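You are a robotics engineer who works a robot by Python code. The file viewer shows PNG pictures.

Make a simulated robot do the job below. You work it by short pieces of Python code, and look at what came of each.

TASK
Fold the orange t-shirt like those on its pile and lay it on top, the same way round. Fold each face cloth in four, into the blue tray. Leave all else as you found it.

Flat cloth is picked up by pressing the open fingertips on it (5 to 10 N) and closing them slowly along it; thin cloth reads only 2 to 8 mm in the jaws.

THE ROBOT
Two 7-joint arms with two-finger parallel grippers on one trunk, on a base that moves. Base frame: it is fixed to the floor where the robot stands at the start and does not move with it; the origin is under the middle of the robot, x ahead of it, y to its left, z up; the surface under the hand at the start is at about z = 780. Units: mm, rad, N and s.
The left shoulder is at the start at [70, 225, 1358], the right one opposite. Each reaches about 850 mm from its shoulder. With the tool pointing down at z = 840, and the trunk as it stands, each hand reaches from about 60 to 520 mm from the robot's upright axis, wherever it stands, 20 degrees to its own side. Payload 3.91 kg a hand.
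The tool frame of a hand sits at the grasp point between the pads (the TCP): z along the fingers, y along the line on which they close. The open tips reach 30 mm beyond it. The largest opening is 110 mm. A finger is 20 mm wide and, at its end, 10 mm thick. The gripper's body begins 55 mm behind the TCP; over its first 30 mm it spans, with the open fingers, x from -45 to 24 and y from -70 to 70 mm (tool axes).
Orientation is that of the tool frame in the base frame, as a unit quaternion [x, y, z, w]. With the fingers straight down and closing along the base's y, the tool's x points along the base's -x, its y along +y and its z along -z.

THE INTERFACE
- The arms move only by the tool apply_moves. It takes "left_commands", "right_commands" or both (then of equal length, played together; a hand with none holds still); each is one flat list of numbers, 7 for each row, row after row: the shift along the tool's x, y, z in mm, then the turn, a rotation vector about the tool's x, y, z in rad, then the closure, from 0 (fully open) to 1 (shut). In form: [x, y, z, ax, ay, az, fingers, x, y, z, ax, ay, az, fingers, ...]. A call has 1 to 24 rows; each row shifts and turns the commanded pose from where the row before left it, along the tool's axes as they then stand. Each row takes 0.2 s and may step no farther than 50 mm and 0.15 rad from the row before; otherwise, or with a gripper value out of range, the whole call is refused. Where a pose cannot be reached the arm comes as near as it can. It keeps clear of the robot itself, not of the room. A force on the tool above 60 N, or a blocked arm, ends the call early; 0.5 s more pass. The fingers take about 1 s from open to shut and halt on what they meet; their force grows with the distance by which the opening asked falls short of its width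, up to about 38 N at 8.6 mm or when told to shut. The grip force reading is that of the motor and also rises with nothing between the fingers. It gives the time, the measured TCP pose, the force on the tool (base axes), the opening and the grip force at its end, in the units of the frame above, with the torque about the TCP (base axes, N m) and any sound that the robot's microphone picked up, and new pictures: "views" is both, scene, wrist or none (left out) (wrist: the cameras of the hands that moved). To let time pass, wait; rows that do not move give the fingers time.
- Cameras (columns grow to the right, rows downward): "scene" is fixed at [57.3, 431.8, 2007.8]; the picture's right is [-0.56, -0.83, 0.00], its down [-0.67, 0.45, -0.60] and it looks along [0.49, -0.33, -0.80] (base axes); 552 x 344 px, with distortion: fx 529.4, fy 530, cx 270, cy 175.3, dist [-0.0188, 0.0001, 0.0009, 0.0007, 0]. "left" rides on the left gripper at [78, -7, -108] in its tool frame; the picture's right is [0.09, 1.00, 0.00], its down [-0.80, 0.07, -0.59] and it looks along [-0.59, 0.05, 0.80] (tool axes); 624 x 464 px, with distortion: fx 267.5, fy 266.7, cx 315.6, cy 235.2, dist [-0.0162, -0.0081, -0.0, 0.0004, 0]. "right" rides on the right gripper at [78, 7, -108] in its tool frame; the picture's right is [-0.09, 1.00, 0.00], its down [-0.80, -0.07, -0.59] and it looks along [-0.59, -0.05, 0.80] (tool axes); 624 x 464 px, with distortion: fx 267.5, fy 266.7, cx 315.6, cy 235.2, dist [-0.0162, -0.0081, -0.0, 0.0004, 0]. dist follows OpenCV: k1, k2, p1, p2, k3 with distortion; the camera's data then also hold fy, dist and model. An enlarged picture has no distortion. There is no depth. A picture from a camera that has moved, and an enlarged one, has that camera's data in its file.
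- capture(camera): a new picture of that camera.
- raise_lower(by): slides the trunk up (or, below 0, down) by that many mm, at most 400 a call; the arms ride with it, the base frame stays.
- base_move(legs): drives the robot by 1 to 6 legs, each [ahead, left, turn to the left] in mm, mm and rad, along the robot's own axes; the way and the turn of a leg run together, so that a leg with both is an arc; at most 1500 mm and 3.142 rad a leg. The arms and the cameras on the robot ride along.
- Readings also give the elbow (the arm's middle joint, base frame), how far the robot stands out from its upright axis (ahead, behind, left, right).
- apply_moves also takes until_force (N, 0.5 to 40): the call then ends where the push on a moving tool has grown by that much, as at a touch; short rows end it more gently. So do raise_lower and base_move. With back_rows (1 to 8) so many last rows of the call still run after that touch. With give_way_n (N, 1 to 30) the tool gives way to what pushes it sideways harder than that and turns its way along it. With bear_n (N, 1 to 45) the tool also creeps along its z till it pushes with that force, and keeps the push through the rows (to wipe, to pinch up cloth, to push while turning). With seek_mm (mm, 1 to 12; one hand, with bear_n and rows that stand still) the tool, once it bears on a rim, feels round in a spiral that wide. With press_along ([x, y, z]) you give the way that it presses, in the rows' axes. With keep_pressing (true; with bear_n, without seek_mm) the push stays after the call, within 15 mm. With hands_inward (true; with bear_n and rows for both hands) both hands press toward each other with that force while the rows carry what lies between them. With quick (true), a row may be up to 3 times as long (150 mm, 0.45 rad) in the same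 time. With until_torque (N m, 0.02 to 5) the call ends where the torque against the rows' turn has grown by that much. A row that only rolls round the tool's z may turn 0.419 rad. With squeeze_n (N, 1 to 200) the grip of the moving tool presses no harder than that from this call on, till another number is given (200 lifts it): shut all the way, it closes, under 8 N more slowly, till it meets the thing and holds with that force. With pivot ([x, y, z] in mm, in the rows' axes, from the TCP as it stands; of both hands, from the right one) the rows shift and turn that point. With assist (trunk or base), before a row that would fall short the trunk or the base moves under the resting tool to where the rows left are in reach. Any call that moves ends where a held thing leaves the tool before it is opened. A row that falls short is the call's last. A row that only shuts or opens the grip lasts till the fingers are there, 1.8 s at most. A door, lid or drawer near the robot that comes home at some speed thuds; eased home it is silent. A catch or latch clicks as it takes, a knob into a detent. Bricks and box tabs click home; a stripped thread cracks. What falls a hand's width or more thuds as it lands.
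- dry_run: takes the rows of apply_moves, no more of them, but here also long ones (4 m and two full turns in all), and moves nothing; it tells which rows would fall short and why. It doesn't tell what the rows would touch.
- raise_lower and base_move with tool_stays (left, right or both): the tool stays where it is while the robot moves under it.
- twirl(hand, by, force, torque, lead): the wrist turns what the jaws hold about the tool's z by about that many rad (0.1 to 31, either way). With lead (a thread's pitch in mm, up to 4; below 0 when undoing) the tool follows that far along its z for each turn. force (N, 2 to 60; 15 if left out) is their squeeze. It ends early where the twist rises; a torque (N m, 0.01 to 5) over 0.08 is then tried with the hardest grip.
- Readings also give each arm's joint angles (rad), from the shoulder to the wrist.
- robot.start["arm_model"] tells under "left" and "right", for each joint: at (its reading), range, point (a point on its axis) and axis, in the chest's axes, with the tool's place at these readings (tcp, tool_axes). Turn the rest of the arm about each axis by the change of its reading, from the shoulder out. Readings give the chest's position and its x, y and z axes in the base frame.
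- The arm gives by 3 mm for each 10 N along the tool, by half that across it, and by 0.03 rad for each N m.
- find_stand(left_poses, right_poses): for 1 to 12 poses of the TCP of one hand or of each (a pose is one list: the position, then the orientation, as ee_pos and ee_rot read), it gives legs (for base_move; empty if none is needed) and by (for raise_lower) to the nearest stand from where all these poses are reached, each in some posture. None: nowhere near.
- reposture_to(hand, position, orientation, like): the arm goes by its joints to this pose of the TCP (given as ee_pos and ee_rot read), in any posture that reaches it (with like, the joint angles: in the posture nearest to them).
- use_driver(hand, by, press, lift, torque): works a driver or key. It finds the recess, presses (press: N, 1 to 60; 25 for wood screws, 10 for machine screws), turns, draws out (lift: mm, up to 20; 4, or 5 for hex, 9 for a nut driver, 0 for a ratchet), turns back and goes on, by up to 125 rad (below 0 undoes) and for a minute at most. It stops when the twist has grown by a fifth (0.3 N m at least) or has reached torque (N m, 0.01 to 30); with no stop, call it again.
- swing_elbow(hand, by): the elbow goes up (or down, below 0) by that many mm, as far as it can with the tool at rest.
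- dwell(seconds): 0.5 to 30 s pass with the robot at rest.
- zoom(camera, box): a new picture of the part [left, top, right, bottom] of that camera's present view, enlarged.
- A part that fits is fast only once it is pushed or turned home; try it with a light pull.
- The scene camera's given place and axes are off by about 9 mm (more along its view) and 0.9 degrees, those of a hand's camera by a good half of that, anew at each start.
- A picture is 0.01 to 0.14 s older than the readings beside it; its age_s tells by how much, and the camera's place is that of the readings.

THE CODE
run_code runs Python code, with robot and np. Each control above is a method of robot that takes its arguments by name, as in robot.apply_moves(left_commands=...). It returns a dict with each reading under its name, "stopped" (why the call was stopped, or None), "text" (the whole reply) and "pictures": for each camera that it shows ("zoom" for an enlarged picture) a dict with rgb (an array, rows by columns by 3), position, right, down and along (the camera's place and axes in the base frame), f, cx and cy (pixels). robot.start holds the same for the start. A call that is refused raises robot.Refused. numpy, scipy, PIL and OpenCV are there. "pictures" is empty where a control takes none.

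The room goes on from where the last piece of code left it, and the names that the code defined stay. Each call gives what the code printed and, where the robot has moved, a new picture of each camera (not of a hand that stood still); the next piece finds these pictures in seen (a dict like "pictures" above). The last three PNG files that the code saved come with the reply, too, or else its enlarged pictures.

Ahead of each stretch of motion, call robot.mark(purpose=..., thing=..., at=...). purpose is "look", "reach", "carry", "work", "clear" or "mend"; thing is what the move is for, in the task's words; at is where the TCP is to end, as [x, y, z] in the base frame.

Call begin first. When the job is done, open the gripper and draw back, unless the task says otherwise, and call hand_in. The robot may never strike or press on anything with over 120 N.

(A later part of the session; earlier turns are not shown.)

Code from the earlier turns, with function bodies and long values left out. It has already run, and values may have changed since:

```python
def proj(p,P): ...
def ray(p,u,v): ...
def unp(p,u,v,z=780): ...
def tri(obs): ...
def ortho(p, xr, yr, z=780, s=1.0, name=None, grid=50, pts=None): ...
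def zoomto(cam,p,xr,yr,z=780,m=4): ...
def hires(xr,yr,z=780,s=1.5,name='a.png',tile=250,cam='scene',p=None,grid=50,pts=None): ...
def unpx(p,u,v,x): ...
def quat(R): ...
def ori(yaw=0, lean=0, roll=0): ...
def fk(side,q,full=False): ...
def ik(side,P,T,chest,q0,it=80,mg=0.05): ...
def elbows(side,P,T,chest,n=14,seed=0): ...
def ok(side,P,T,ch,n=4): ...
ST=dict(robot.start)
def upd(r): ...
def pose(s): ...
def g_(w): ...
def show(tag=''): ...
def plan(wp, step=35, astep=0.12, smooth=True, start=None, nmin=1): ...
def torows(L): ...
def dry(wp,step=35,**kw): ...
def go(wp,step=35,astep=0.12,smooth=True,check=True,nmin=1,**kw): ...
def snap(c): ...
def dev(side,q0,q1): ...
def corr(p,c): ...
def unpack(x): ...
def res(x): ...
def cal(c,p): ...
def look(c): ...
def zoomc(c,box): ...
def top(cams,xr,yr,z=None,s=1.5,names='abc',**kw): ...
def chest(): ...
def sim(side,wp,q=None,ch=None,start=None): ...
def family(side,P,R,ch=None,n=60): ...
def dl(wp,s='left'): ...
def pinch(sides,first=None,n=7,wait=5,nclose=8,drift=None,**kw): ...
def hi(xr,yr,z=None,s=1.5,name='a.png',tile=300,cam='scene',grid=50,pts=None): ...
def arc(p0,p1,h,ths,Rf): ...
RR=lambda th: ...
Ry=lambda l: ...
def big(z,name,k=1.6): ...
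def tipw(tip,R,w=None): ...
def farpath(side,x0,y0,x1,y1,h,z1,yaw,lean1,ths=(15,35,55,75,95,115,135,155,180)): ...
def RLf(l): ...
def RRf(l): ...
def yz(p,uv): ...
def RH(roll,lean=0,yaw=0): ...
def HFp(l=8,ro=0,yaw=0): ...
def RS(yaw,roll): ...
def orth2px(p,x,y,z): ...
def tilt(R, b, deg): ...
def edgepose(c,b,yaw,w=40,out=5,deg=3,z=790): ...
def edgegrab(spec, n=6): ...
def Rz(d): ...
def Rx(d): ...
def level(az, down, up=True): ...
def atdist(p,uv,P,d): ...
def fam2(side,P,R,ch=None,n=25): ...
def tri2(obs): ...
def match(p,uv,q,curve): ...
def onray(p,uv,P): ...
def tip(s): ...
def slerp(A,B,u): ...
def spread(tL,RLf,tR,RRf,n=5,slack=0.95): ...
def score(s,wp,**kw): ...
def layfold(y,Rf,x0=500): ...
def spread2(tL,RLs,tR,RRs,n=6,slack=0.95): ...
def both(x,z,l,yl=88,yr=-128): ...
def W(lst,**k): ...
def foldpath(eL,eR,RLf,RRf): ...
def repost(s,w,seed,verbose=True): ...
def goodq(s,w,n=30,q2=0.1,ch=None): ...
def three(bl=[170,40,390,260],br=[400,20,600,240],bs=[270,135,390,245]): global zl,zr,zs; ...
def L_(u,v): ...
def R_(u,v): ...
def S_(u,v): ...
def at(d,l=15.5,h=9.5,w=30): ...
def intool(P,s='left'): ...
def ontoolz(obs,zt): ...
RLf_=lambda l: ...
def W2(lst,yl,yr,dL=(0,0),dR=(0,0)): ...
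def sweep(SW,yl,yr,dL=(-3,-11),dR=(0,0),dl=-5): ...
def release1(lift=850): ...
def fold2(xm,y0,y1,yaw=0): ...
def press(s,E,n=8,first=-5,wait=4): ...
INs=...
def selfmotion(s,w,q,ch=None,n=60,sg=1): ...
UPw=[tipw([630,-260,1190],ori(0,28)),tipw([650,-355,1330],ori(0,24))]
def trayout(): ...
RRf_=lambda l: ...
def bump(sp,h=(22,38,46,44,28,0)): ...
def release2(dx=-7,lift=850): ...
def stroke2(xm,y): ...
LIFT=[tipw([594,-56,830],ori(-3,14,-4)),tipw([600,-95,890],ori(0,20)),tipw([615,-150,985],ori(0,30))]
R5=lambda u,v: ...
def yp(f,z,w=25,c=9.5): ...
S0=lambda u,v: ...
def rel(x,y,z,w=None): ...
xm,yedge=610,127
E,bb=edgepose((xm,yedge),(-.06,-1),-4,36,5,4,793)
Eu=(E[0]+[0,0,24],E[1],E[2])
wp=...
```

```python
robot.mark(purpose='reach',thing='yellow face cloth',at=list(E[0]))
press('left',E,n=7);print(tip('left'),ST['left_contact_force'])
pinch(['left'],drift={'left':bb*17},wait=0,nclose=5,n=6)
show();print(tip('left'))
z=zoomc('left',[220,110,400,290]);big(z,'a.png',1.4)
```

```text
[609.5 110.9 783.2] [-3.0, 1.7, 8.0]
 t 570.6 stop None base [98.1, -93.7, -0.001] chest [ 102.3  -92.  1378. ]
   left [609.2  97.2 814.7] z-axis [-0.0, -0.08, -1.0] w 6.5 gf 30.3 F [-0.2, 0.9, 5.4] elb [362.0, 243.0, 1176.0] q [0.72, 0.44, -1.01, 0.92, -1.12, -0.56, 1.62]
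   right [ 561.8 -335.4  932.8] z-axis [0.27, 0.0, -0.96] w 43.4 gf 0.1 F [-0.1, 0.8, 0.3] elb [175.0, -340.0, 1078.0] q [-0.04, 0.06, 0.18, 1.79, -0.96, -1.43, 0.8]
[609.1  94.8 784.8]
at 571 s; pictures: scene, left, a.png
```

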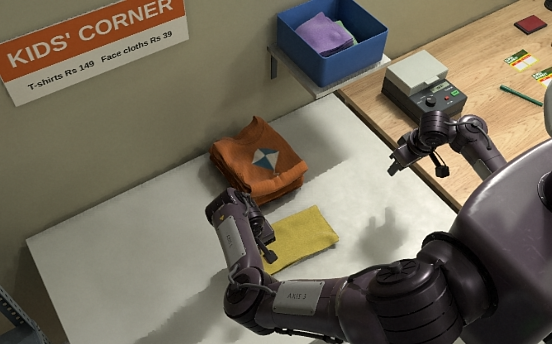

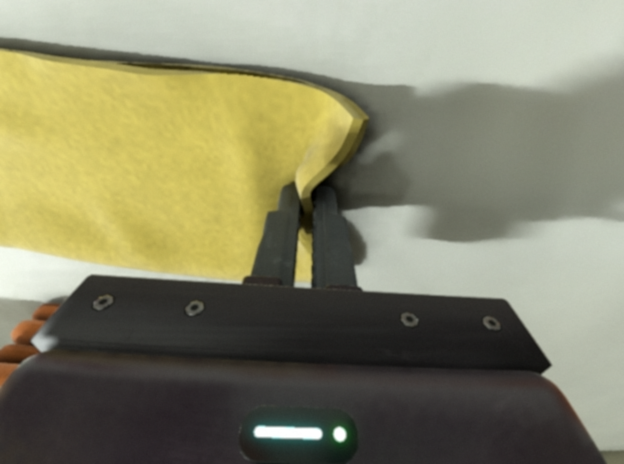

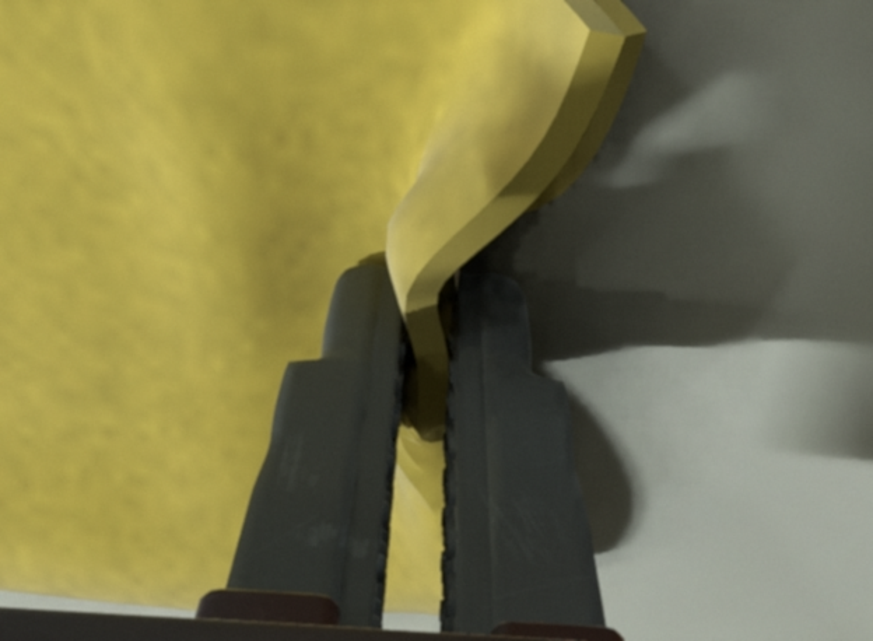

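```python
def fold2b(p0,p1,yaw=0):
    p0,p1=np.array(p0,float),np.array(p1,float)
    return [tipw([*(p0+(p1-p0)*u),z],ori(yaw,l,r)) for u,z,l,r in ((.08,815,1,-3),(.27,855,3,-3),(.52,872,5,-2),(.78,850,6,0),(.95,818,6,0),(1,806,6,0))]
F2=fold2b((609,96),(597,-102),-5)
print(dry({'left':F2},step=19))
robot.mark(purpose='work',thing='yellow face cloth',at=list(F2[-1][0]))
go({'left':F2},step=19)
show();print(tip('left'))
top(['left','right'],(490,710),(-200,60),z=790,s=3)
hi((490,710),(-200,60),z=790,s=3,name='c.png')
```

```text
every row is in reach
 t 574.5 stop None base [98.1, -93.7, -0.003] chest [ 103.4  -93.4 1377.9]
   left [ 591.8 -102.7  831.2] z-axis [0.1, -0.01, -0.99] w 5.2 gf 25.0 F [-1.1, -2.8, -2.0] elb [381.0, 131.0, 1165.0] q [0.75, 0.06, -1.14, 0.89, -1.03, -0.84, 1.86]
   right [ 562.1 -336.3  932.4] z-axis [0.27, 0.0, -0.96] w 43.4 gf 0.0 F [-0.2, 0.6, -0.1] elb [175.0, -338.9, 1077.9] q [-0.04, 0.06, 0.18, 1.79, -0.96, -1.43, 0.8]
[ 594.8 -102.9  801.4]
at 575 s; pictures: scene, left, a.png, b.png, c.png
```

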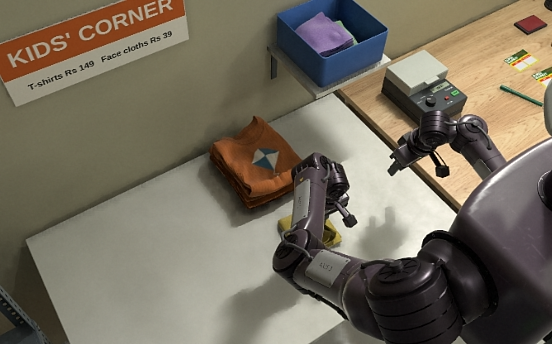

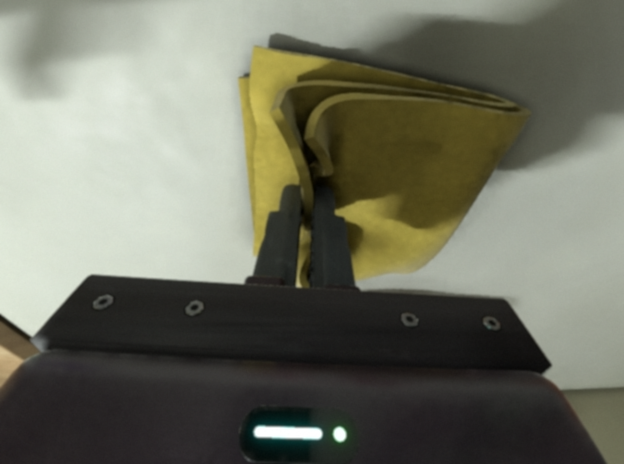

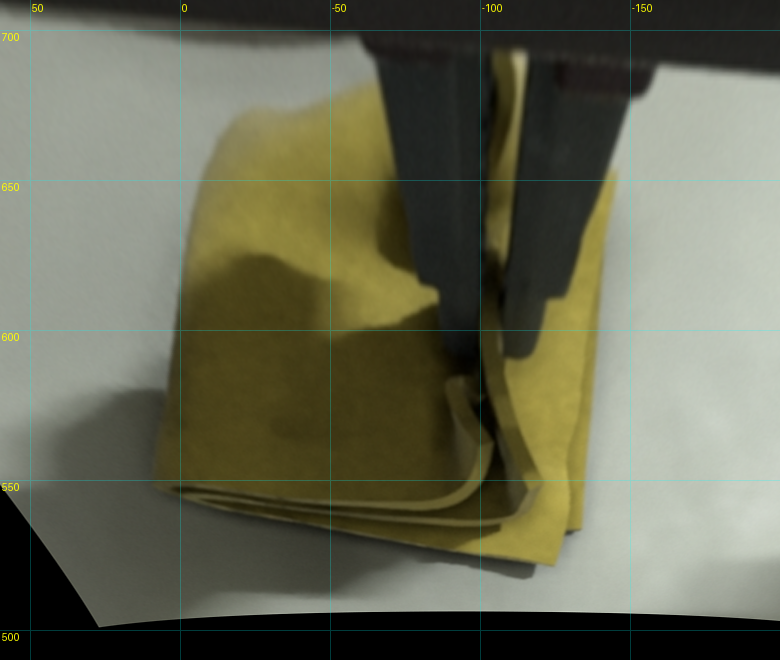

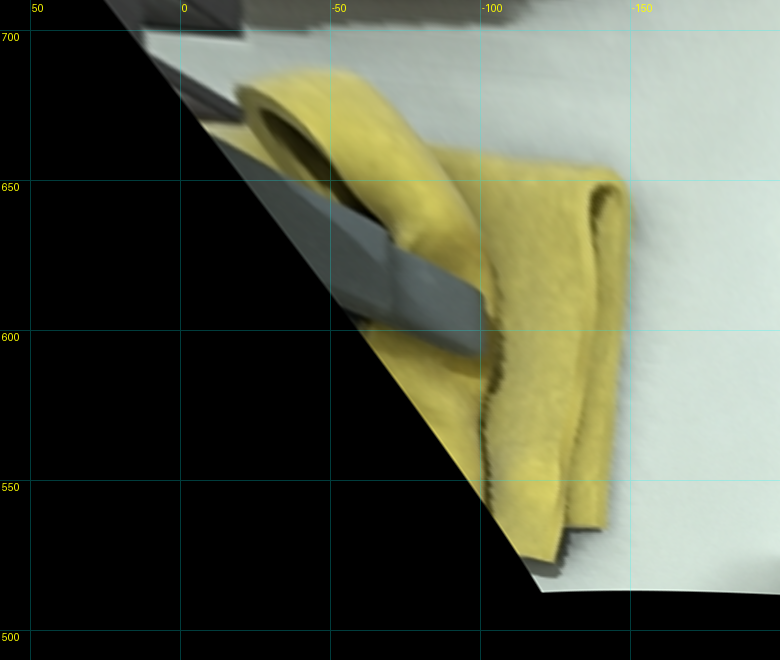

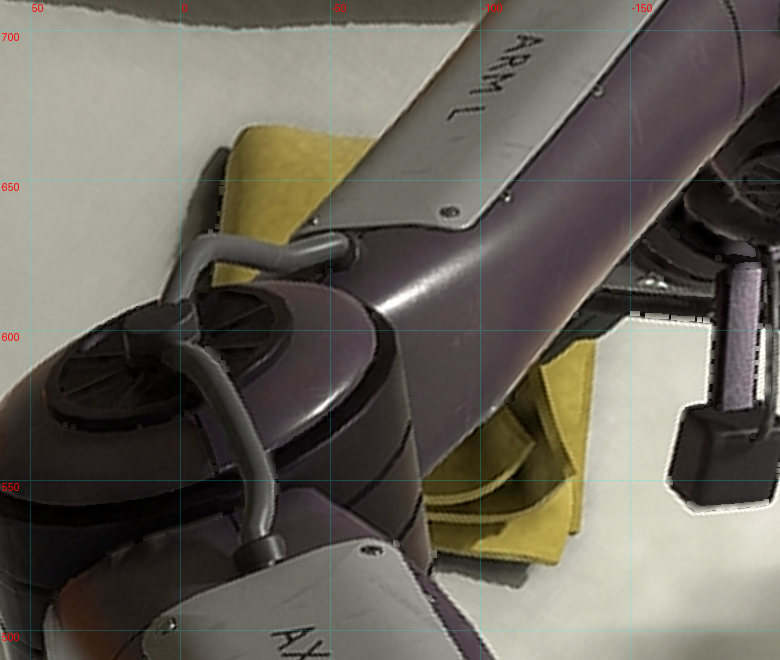

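```python
z=zoomc('left',[230,70,390,230]);big(z,'a.png',1.4)
z=zoomc('right',[480,40,624,200]);big(z,'b.png',1.4)
```

```text
at 575 s; pictures: a.png, b.png
```

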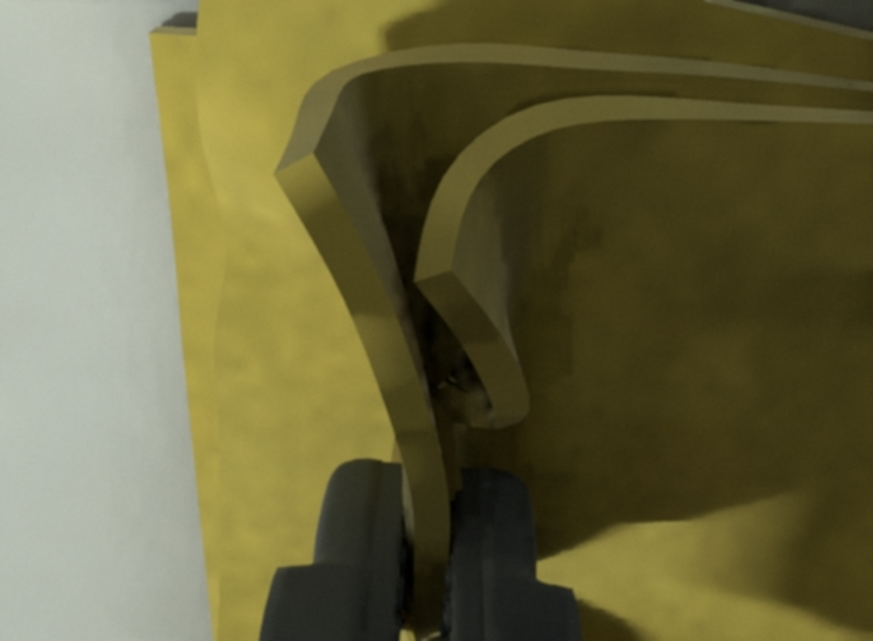

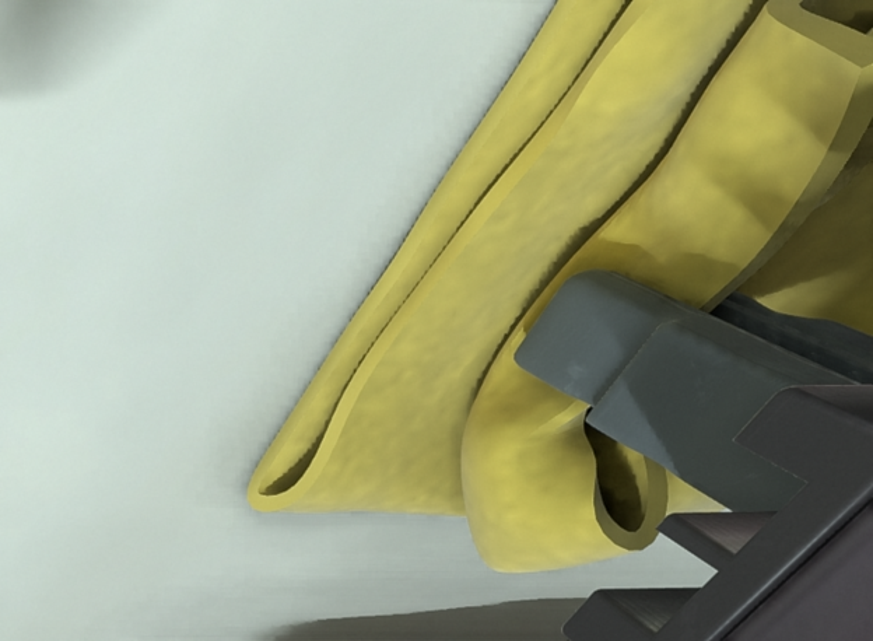

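```python
def stroke2b(xm,y,yaw=-5):
    k=np.tan(np.radians(yaw))
    P=lambda d,z:[xm+k*d,y-d,z]
    return [tipw(P(4,804),ori(yaw,6),None),tipw(P(5,805),ori(yaw,6),10),tipw(P(8,807),ori(yaw,6),30),tipw(P(36,808),ori(yaw,8),30),tipw(P(66,808),ori(yaw,10),30),tipw([xm-14,y-66,845],ori(yaw,13),32)]
S2=stroke2b(595,-102)
robot.mark(purpose='clear',thing='yellow face cloth',at=list(S2[-1][0]))
go({'left':S2},step=12)
show();print(tip('left'))
top(['left','right'],(490,710),(-200,60),z=792,s=3)
```

```text
t 576.9 stop None base [98.1, -93.7, -0.003] chest [ 103.3  -93.5 1377.6]
   left [ 574.4 -166.7  874.2] z-axis [0.22, -0.02, -0.97] w 33.3 gf 0.1 F [-0.8, -2.8, -1.1] elb [377.0, 114.0, 1161.0] q [0.74, 0.0, -1.18, 1.06, -1.02, -1.0, 2.0]
   right [ 562.2 -336.4  932.3] z-axis [0.27, 0.0, -0.96] w 43.4 gf 0.0 F [-0.1, 0.7, 0.5] elb [175.0, -338.9, 1077.9] q [-0.04, 0.06, 0.18, 1.79, -0.96, -1.43, 0.79]
[ 581.1 -167.3  845. ]
at 577 s; pictures: scene, left, a.png, b.png
```

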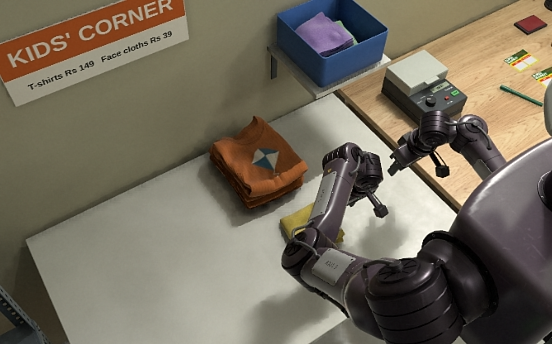

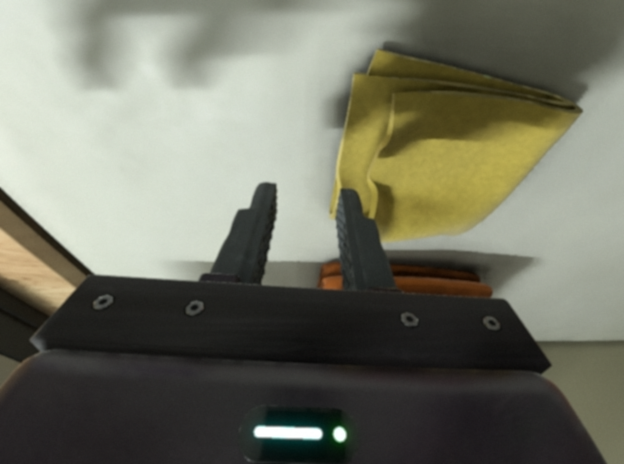

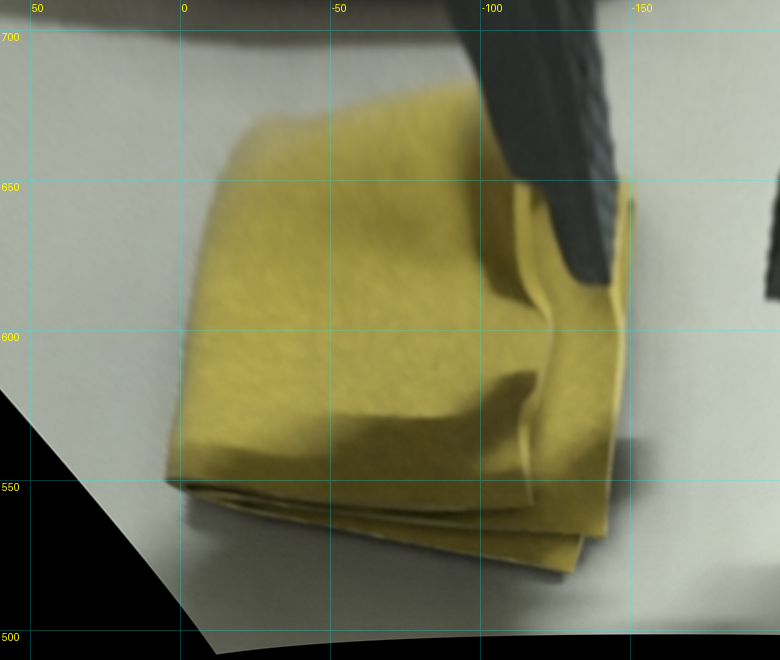

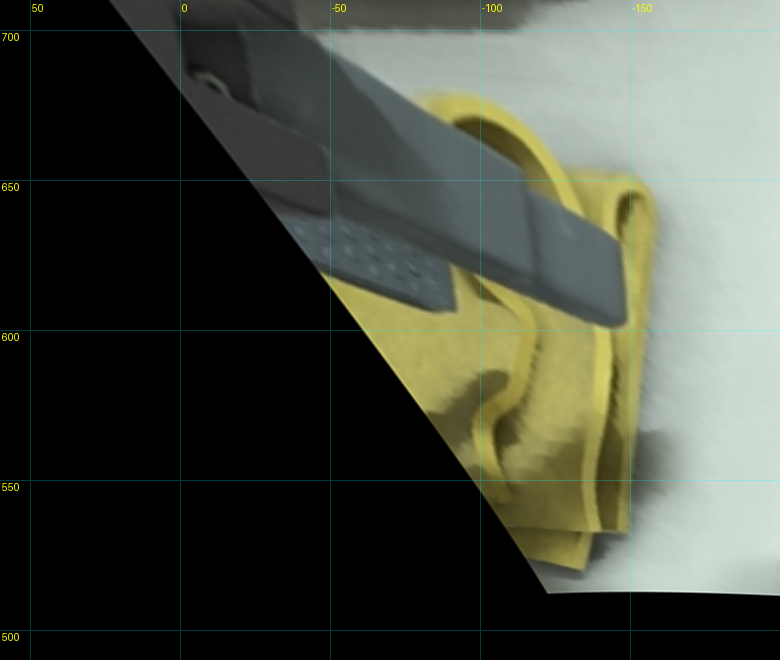

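```python
Rn=ori(-6,12,-6)
wp={'left':[tipw([570,-60,885],ori(0,16),32),tipw([550,80,915],ori(5,22),32),tipw([540,175,925],ori(10,25),32)],
    'right':[tipw([575,-290,895],ori(-2,15,-2),44),tipw([588,-160,875],ori(-4,13,-4),44),tipw([604,-26,838],Rn,44)]}
print(dry(wp))
robot.mark(purpose='reach',thing='yellow face cloth',at=list(wp['right'][-1][0]))
go(wp)
show();print(tip('right'))
top(['left','right'],(490,710),(-200,60),z=795,s=3)
hi((490,710),(-200,60),z=795,s=3,name='c.png')
```

```text
every row is in reach
 t 579.9 stop None base [98.1, -93.7, -0.003] chest [ 103.1  -90.3 1377.3]
   left [527.6 172.5 953. ] z-axis [0.42, 0.07, -0.91] w 33.3 gf 0.1 F [0.3, -1.3, -1.9] elb [238.0, 396.0, 1249.0] q [0.4, 1.12, -0.91, 2.03, -0.89, -0.86, 2.12]
   right [598.  -21.6 867.5] z-axis [0.2, -0.12, -0.97] w 43.4 gf 0.1 F [0.4, -0.5, -1.0] elb [321.0, -260.0, 1125.0] q [0.5, -0.14, -0.87, 1.0, -0.28, -1.38, 1.22]
[604.1 -25.3 838.4]
at 580 s; pictures: scene, right, left, a.png, b.png, c.png
```

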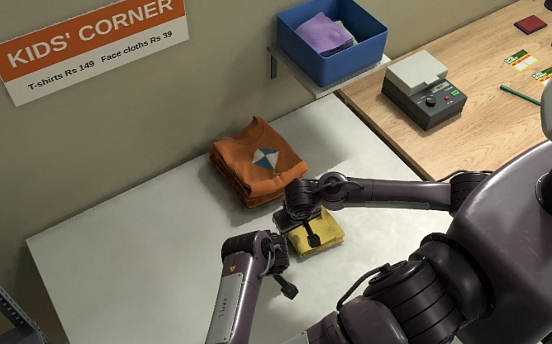

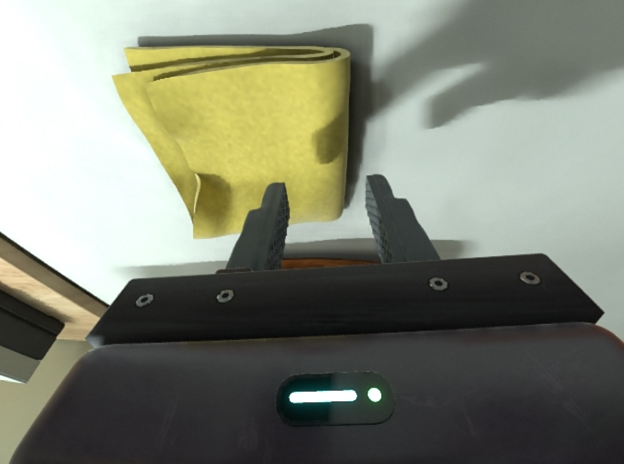

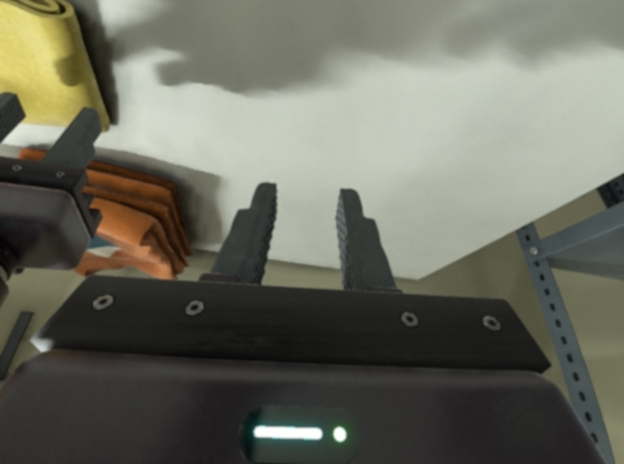

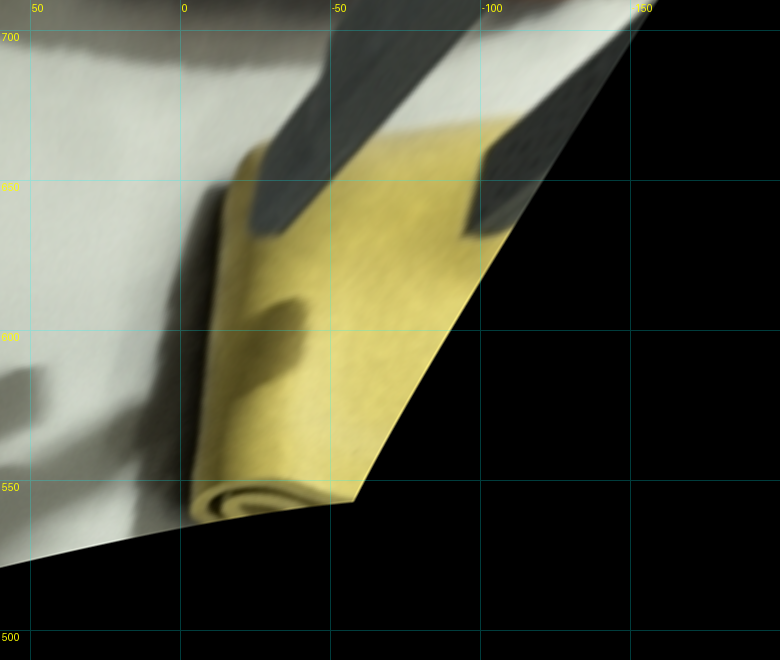

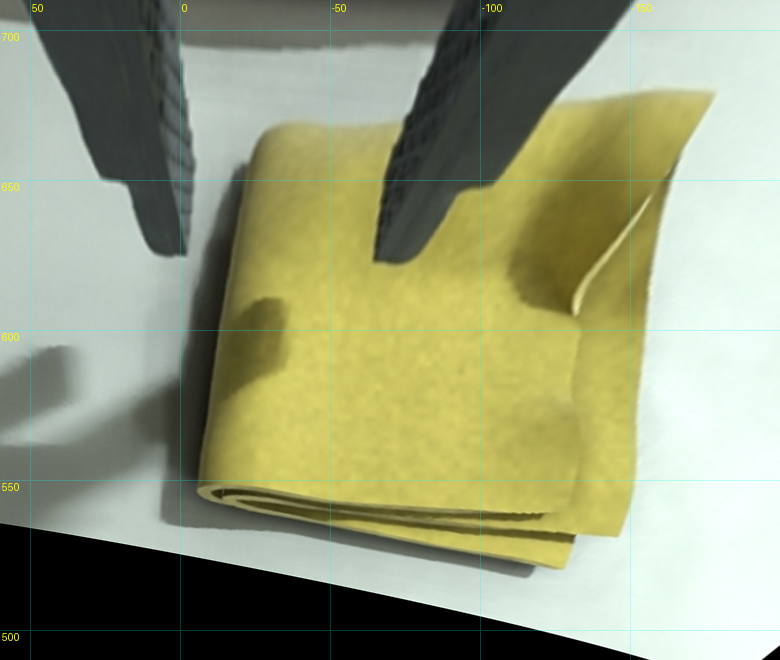

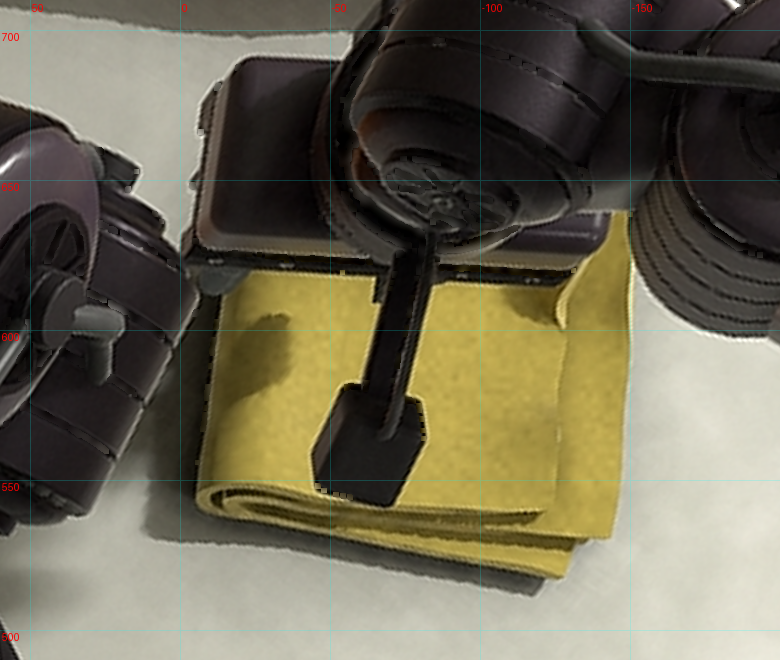

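```python
robot.mark(purpose='reach',thing='yellow face cloth',at=[594,-25,812])
go({'right':[tipw([600,-29,801],Rn,44)]},step=15)
pinch(['right'],first={'right':[0,0,-4]},drift={'right':[-1.5,-15,0]},wait=4,nclose=6,n=6)
show();print(tip('right'))
z=zoomc('right',[220,40,420,240]);big(z,'a.png',1.4)
print([(np.round(w[0]+30*w[1][:,2]),w[2]) for w in LIFT]);print([(np.round(w[0]+30*w[1][:,2]),np.round(w[1][:,2],2)) for w in UPw]);print([(np.round(w[0]+30*w[1][:,2]),np.round(w[1][:,2],2)) for w in INs])
```

```text
t 584.4 stop None base [98.1, -93.7, -0.003] chest [ 102.6  -89.5 1378. ]
   left [527.5 173.7 952.6] z-axis [0.42, 0.07, -0.91] w 33.3 gf 0.1 F [-0.1, -0.5, -1.2] elb [238.0, 396.0, 1249.0] q [0.4, 1.12, -0.91, 2.03, -0.88, -0.86, 2.12]
   right [594.4 -39.5 826.1] z-axis [0.19, -0.12, -0.97] w 7.8 gf 31.6 F [-0.6, 3.5, 4.7] elb [322.0, -266.0, 1125.0] q [0.5, -0.12, -0.9, 0.9, -0.29, -1.26, 1.24]
[600.2 -43.1 796.9]
[(array([594., -56., 830.]), None), (array([600., -95., 890.]), None), (array([ 615., -150.,  985.]), None)]
[(array([ 630., -260., 1190.]), array([ 0.5,  0. , -0.9])), (array([ 650., -355., 1330.]), array([ 0.4,  0. , -0.9]))]
[(array([ 720., -385., 1330.]), array([ 0.3,  0. , -0.9])), (array([ 752., -395., 1290.]), array([ 0.3,  0. , -1. ])), (array([ 752., -385., 1235.]), array([ 0.2, -0.2, -1. ])), (array([ 752., -305., 1135.]), array([ 0.2,  0. , -1. ]))]
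at 584 s; pictures: scene, right, a.png
```

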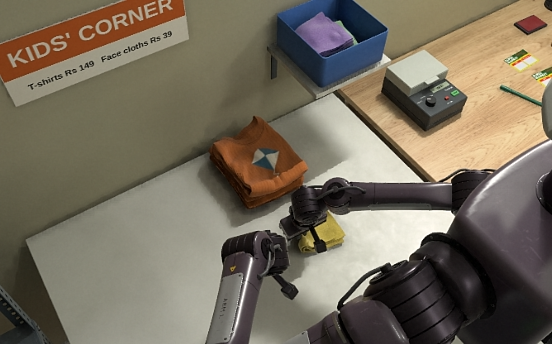

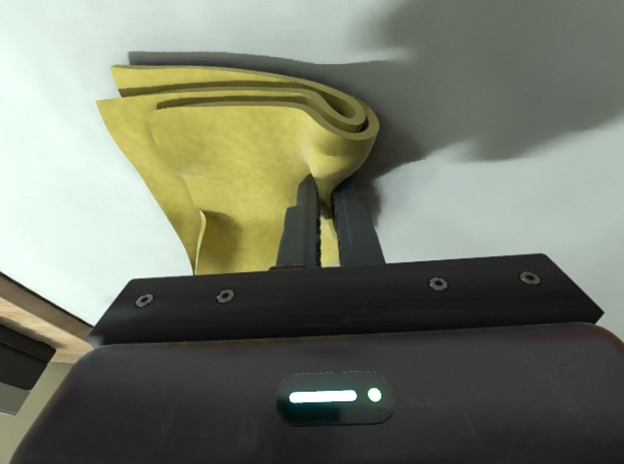

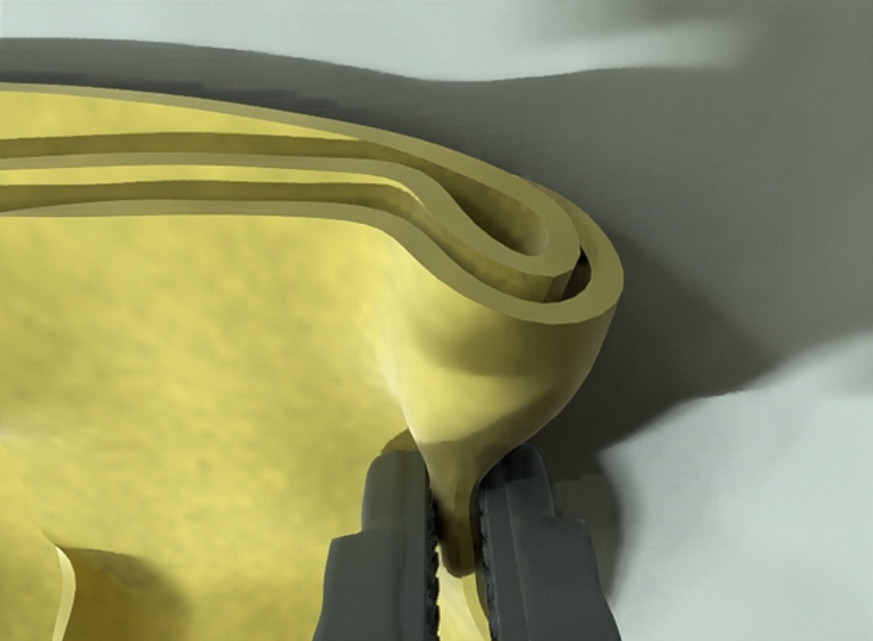

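```python
LF=[tipw([600,-52,830],ori(-5,13,-6)),tipw([603,-90,890],ori(-3,17,-4))]
print([np.round(w[1][:,2],2) for w in LIFT])
robot.mark(purpose='carry',thing='yellow face cloth',at=list(LIFT[-1][0]))
go({'right':LF},step=20)
show()
z=zoomc('right',[180,0,460,240]);big(z,'a.png',1.4)
z=zoomc('left',[0,0,200,200]);big(z,'b.png',1.4)
```

```text
[array([ 0.2, -0.1, -1. ]), array([ 0.3,  0. , -0.9]), array([ 0.5,  0. , -0.9])]
 t 586.2 stop None base [98.1, -93.7, -0.003] chest [ 103.1  -90.  1378. ]
   left [527.7 174.  952.5] z-axis [0.42, 0.07, -0.91] w 33.3 gf 0.1 F [-0.9, -0.2, -2.2] elb [237.0, 396.0, 1250.0] q [0.4, 1.12, -0.91, 2.03, -0.88, -0.86, 2.12]
   right [593.7 -87.3 916.4] z-axis [0.28, -0.09, -0.95] w 7.5 gf 31.5 F [-1.5, 0.2, 1.1] elb [288.0, -327.0, 1103.0] q [0.36, 0.08, -0.76, 1.43, -0.41, -1.48, 1.19]
at 587 s; pictures: scene, right, a.png, b.png
```

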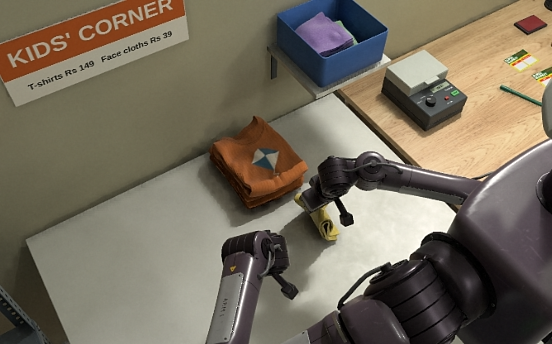

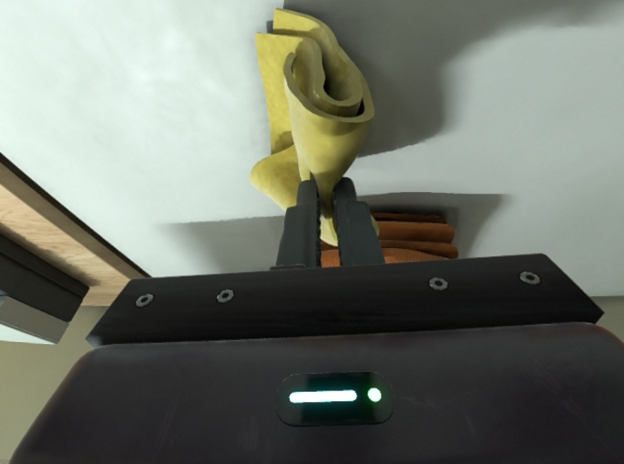

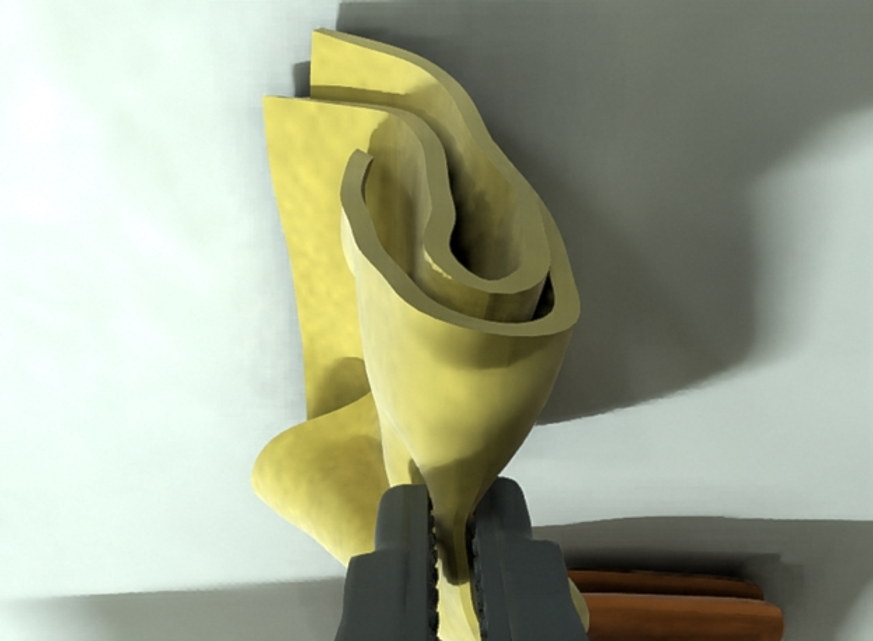

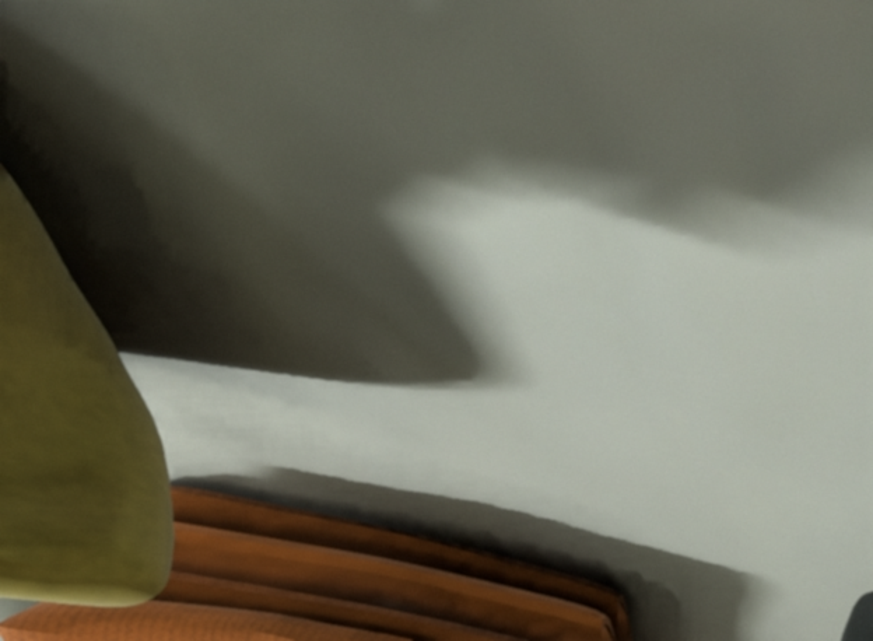

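```python
zb=zoomc('right',[180,0,460,240])
go({'right':[tipw([608,-118,935],slerp(pose('right')[1],LIFT[-1][1],.5)),LIFT[-1]]},step=20)
show()
z=zoomc('right',[180,0,460,240]);big(z,'a.png',1.4)
zs=zoomc('scene',[280,150,400,250]);big(zs,'b.png',1.4)
```

```text
t 588.5 stop None base [98.1, -93.7, -0.003] chest [ 102.9  -90.5 1378. ]
   left [527.7 174.  952.5] z-axis [0.42, 0.07, -0.91] w 33.3 gf 0.1 F [-0.5, -1.9, -1.9] elb [237.0, 396.0, 1250.0] q [0.4, 1.12, -0.91, 2.03, -0.88, -0.86, 2.12]
   right [ 600.9 -150.9 1011.1] z-axis [0.5, 0.0, -0.87] w 7.5 gf 30.3 F [-1.3, 0.6, 0.6] elb [250.0, -388.0, 1098.0] q [0.23, 0.27, -0.6, 1.87, -0.48, -1.45, 1.12]
at 589 s; pictures: scene, right, a.png, b.png
```

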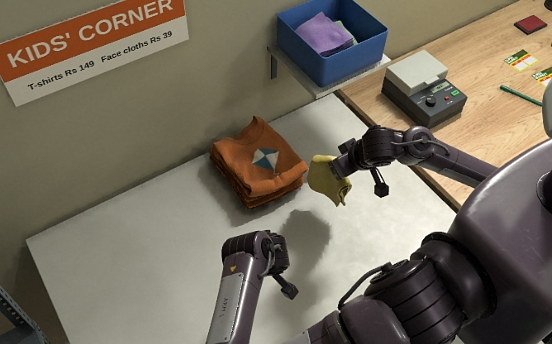

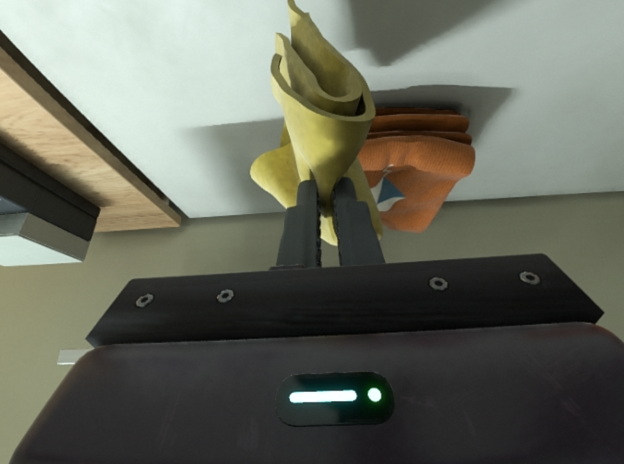

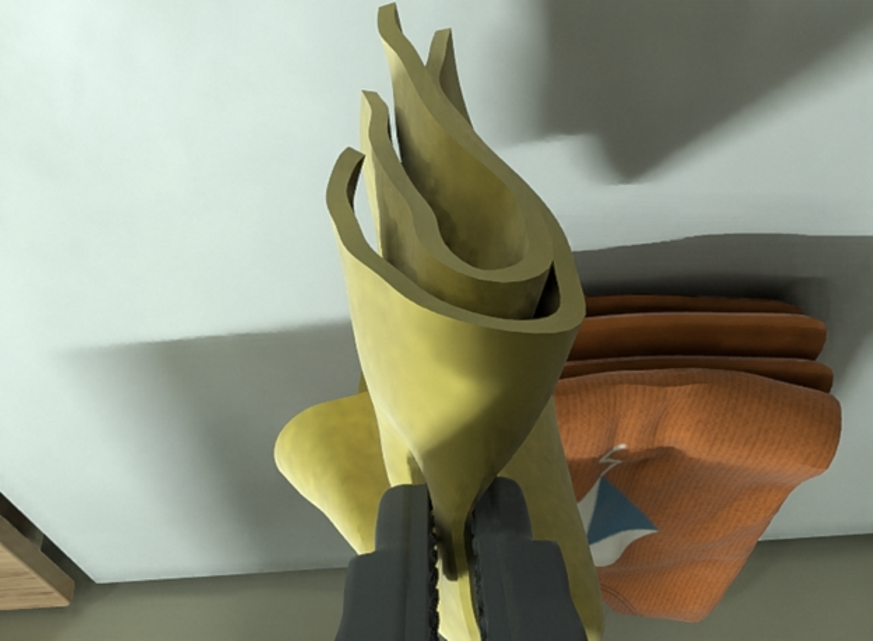

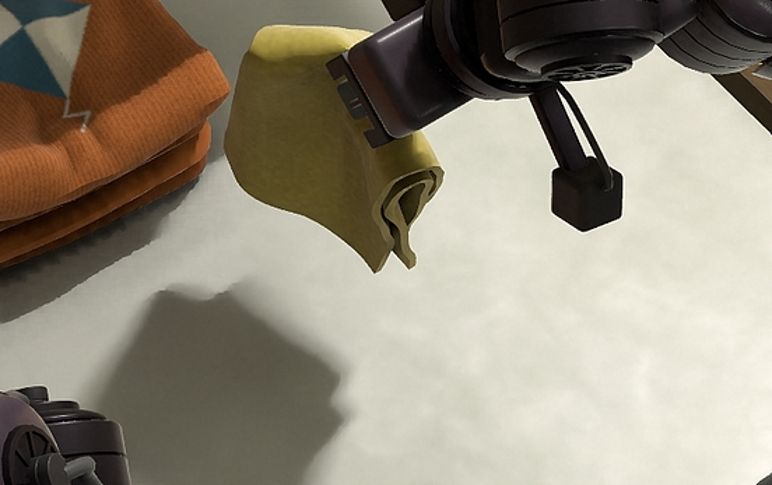

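```python
robot.mark(purpose='carry',thing='yellow face cloth',at=list(UPw[-1][0]))
upd(robot.raise_lower(by=62))
show()
print(dry({'right':UPw},step=40))
print(dry({'right':UPw+INs},step=60,astep=.2))
```

```text
t 590.2 stop None base [98.1, -93.7, -0.003] chest [ 103.2  -90.9 1440.2]
   left [ 528.1  173.7 1014.2] z-axis [0.42, 0.07, -0.91] w 33.3 gf 0.1 F [-0.5, -1.3, -4.2] elb [237.0, 396.0, 1312.0] q [0.4, 1.12, -0.91, 2.02, -0.88, -0.86, 2.12]
   right [ 600.9 -151.1 1072.6] z-axis [0.5, 0.0, -0.87] w 7.5 gf 30.8 F [0.5, -0.9, 0.4] elb [253.0, -389.0, 1161.0] q [0.24, 0.28, -0.6, 1.86, -0.53, -1.45, 1.17]
every row is in reach
every row is in reach
at 590 s; pictures: scene, right, left
```

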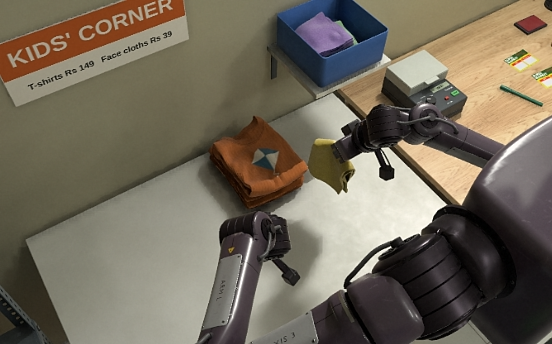

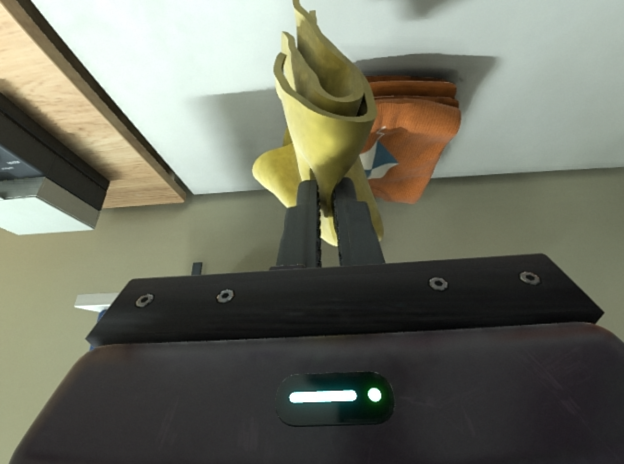

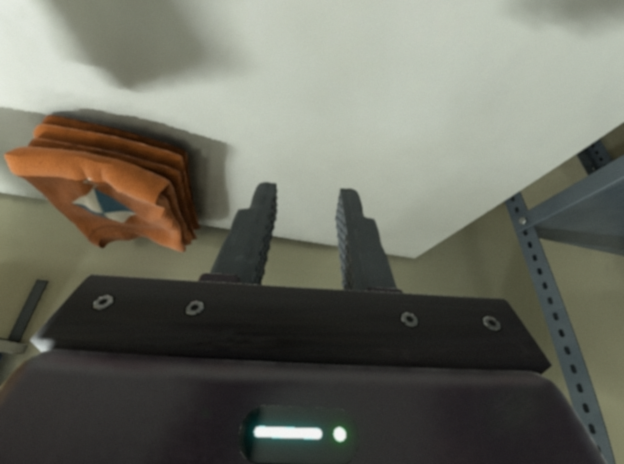

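```python
go({'right':UPw},step=40)
show()
three(bl=[0,0,300,300],br=[180,0,460,260],bs=[290,0,450,130])
```

```text
t 596.3 stop None base [98.1, -93.7, -0.003] chest [ 102.9  -92.  1440.5]
   left [ 527.2  172.9 1015. ] z-axis [0.42, 0.07, -0.91] w 33.3 gf 0.0 F [-0.5, -1.4, -2.1] elb [237.0, 396.0, 1312.0] q [0.4, 1.12, -0.91, 2.03, -0.88, -0.86, 2.12]
   right [ 635.2 -356.4 1358.1] z-axis [0.41, 0.0, -0.91] w 7.5 gf 30.9 F [-1.1, 0.5, -0.2] elb [307.0, -547.0, 1576.0] q [2.39, 0.93, -2.08, 1.87, -1.32, 0.17, 2.48]
at 597 s; pictures: scene, right, c.png, a.png, b.png
```

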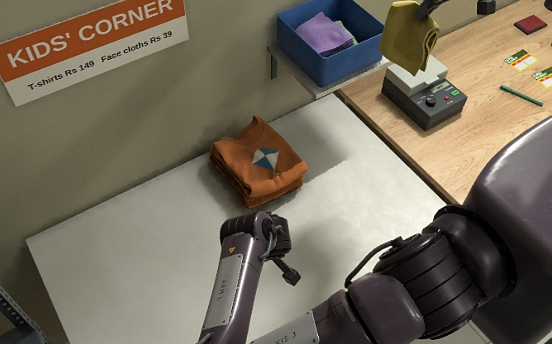

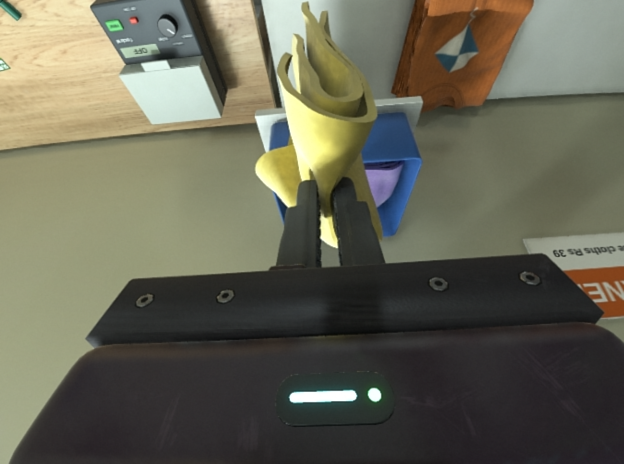

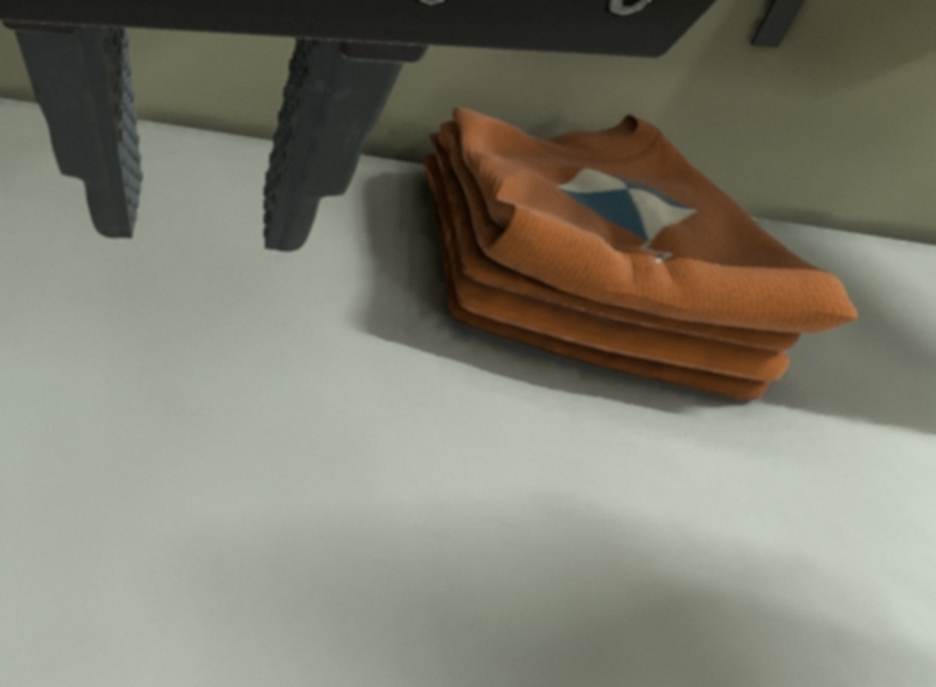

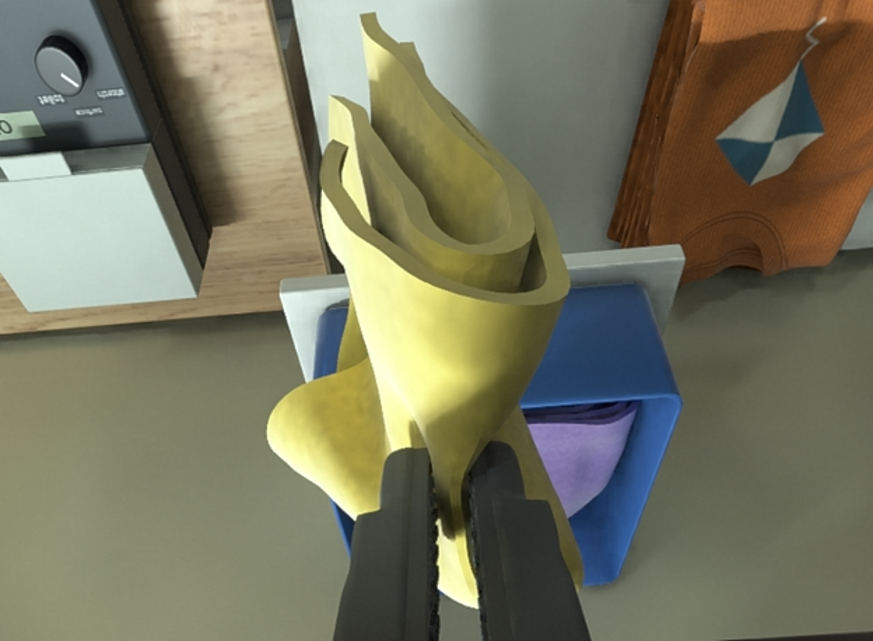

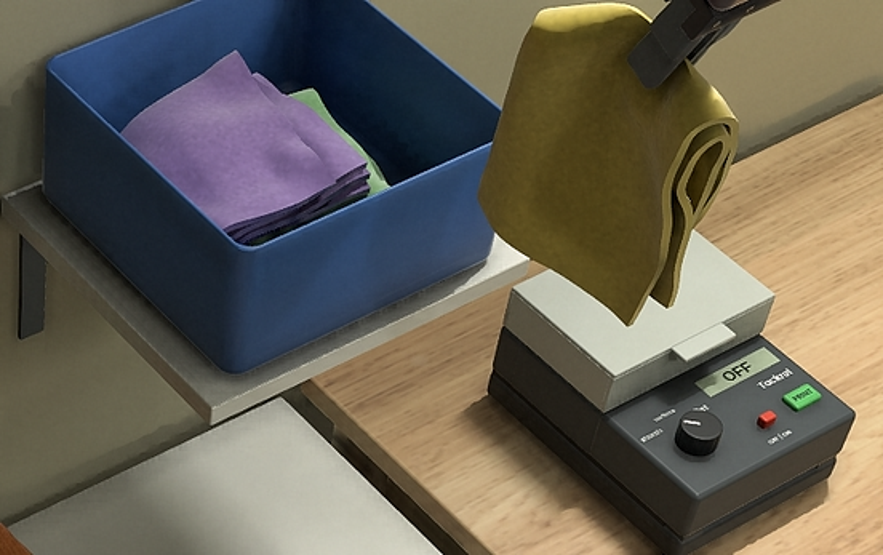

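```python
for o in ([R_(407,43),S_(629,324)],[R_(368,14),S_(670,305)]):
    P,e=tri2(o);print(np.round(P),e,np.round(P-tip('right')))
print(tip('right'))
hi((760,1020),(-470,-200),z=1135,s=3,name='c.png')
```

```text
[ 618. -360. 1177.] [1.9, 0.7] [ -30.   -3. -153.]
[ 603. -369. 1197.] [2.8, 1.0] [ -45.  -13. -134.]
[ 647.5 -356.3 1330.7]
at 599 s; pictures: c.png
```

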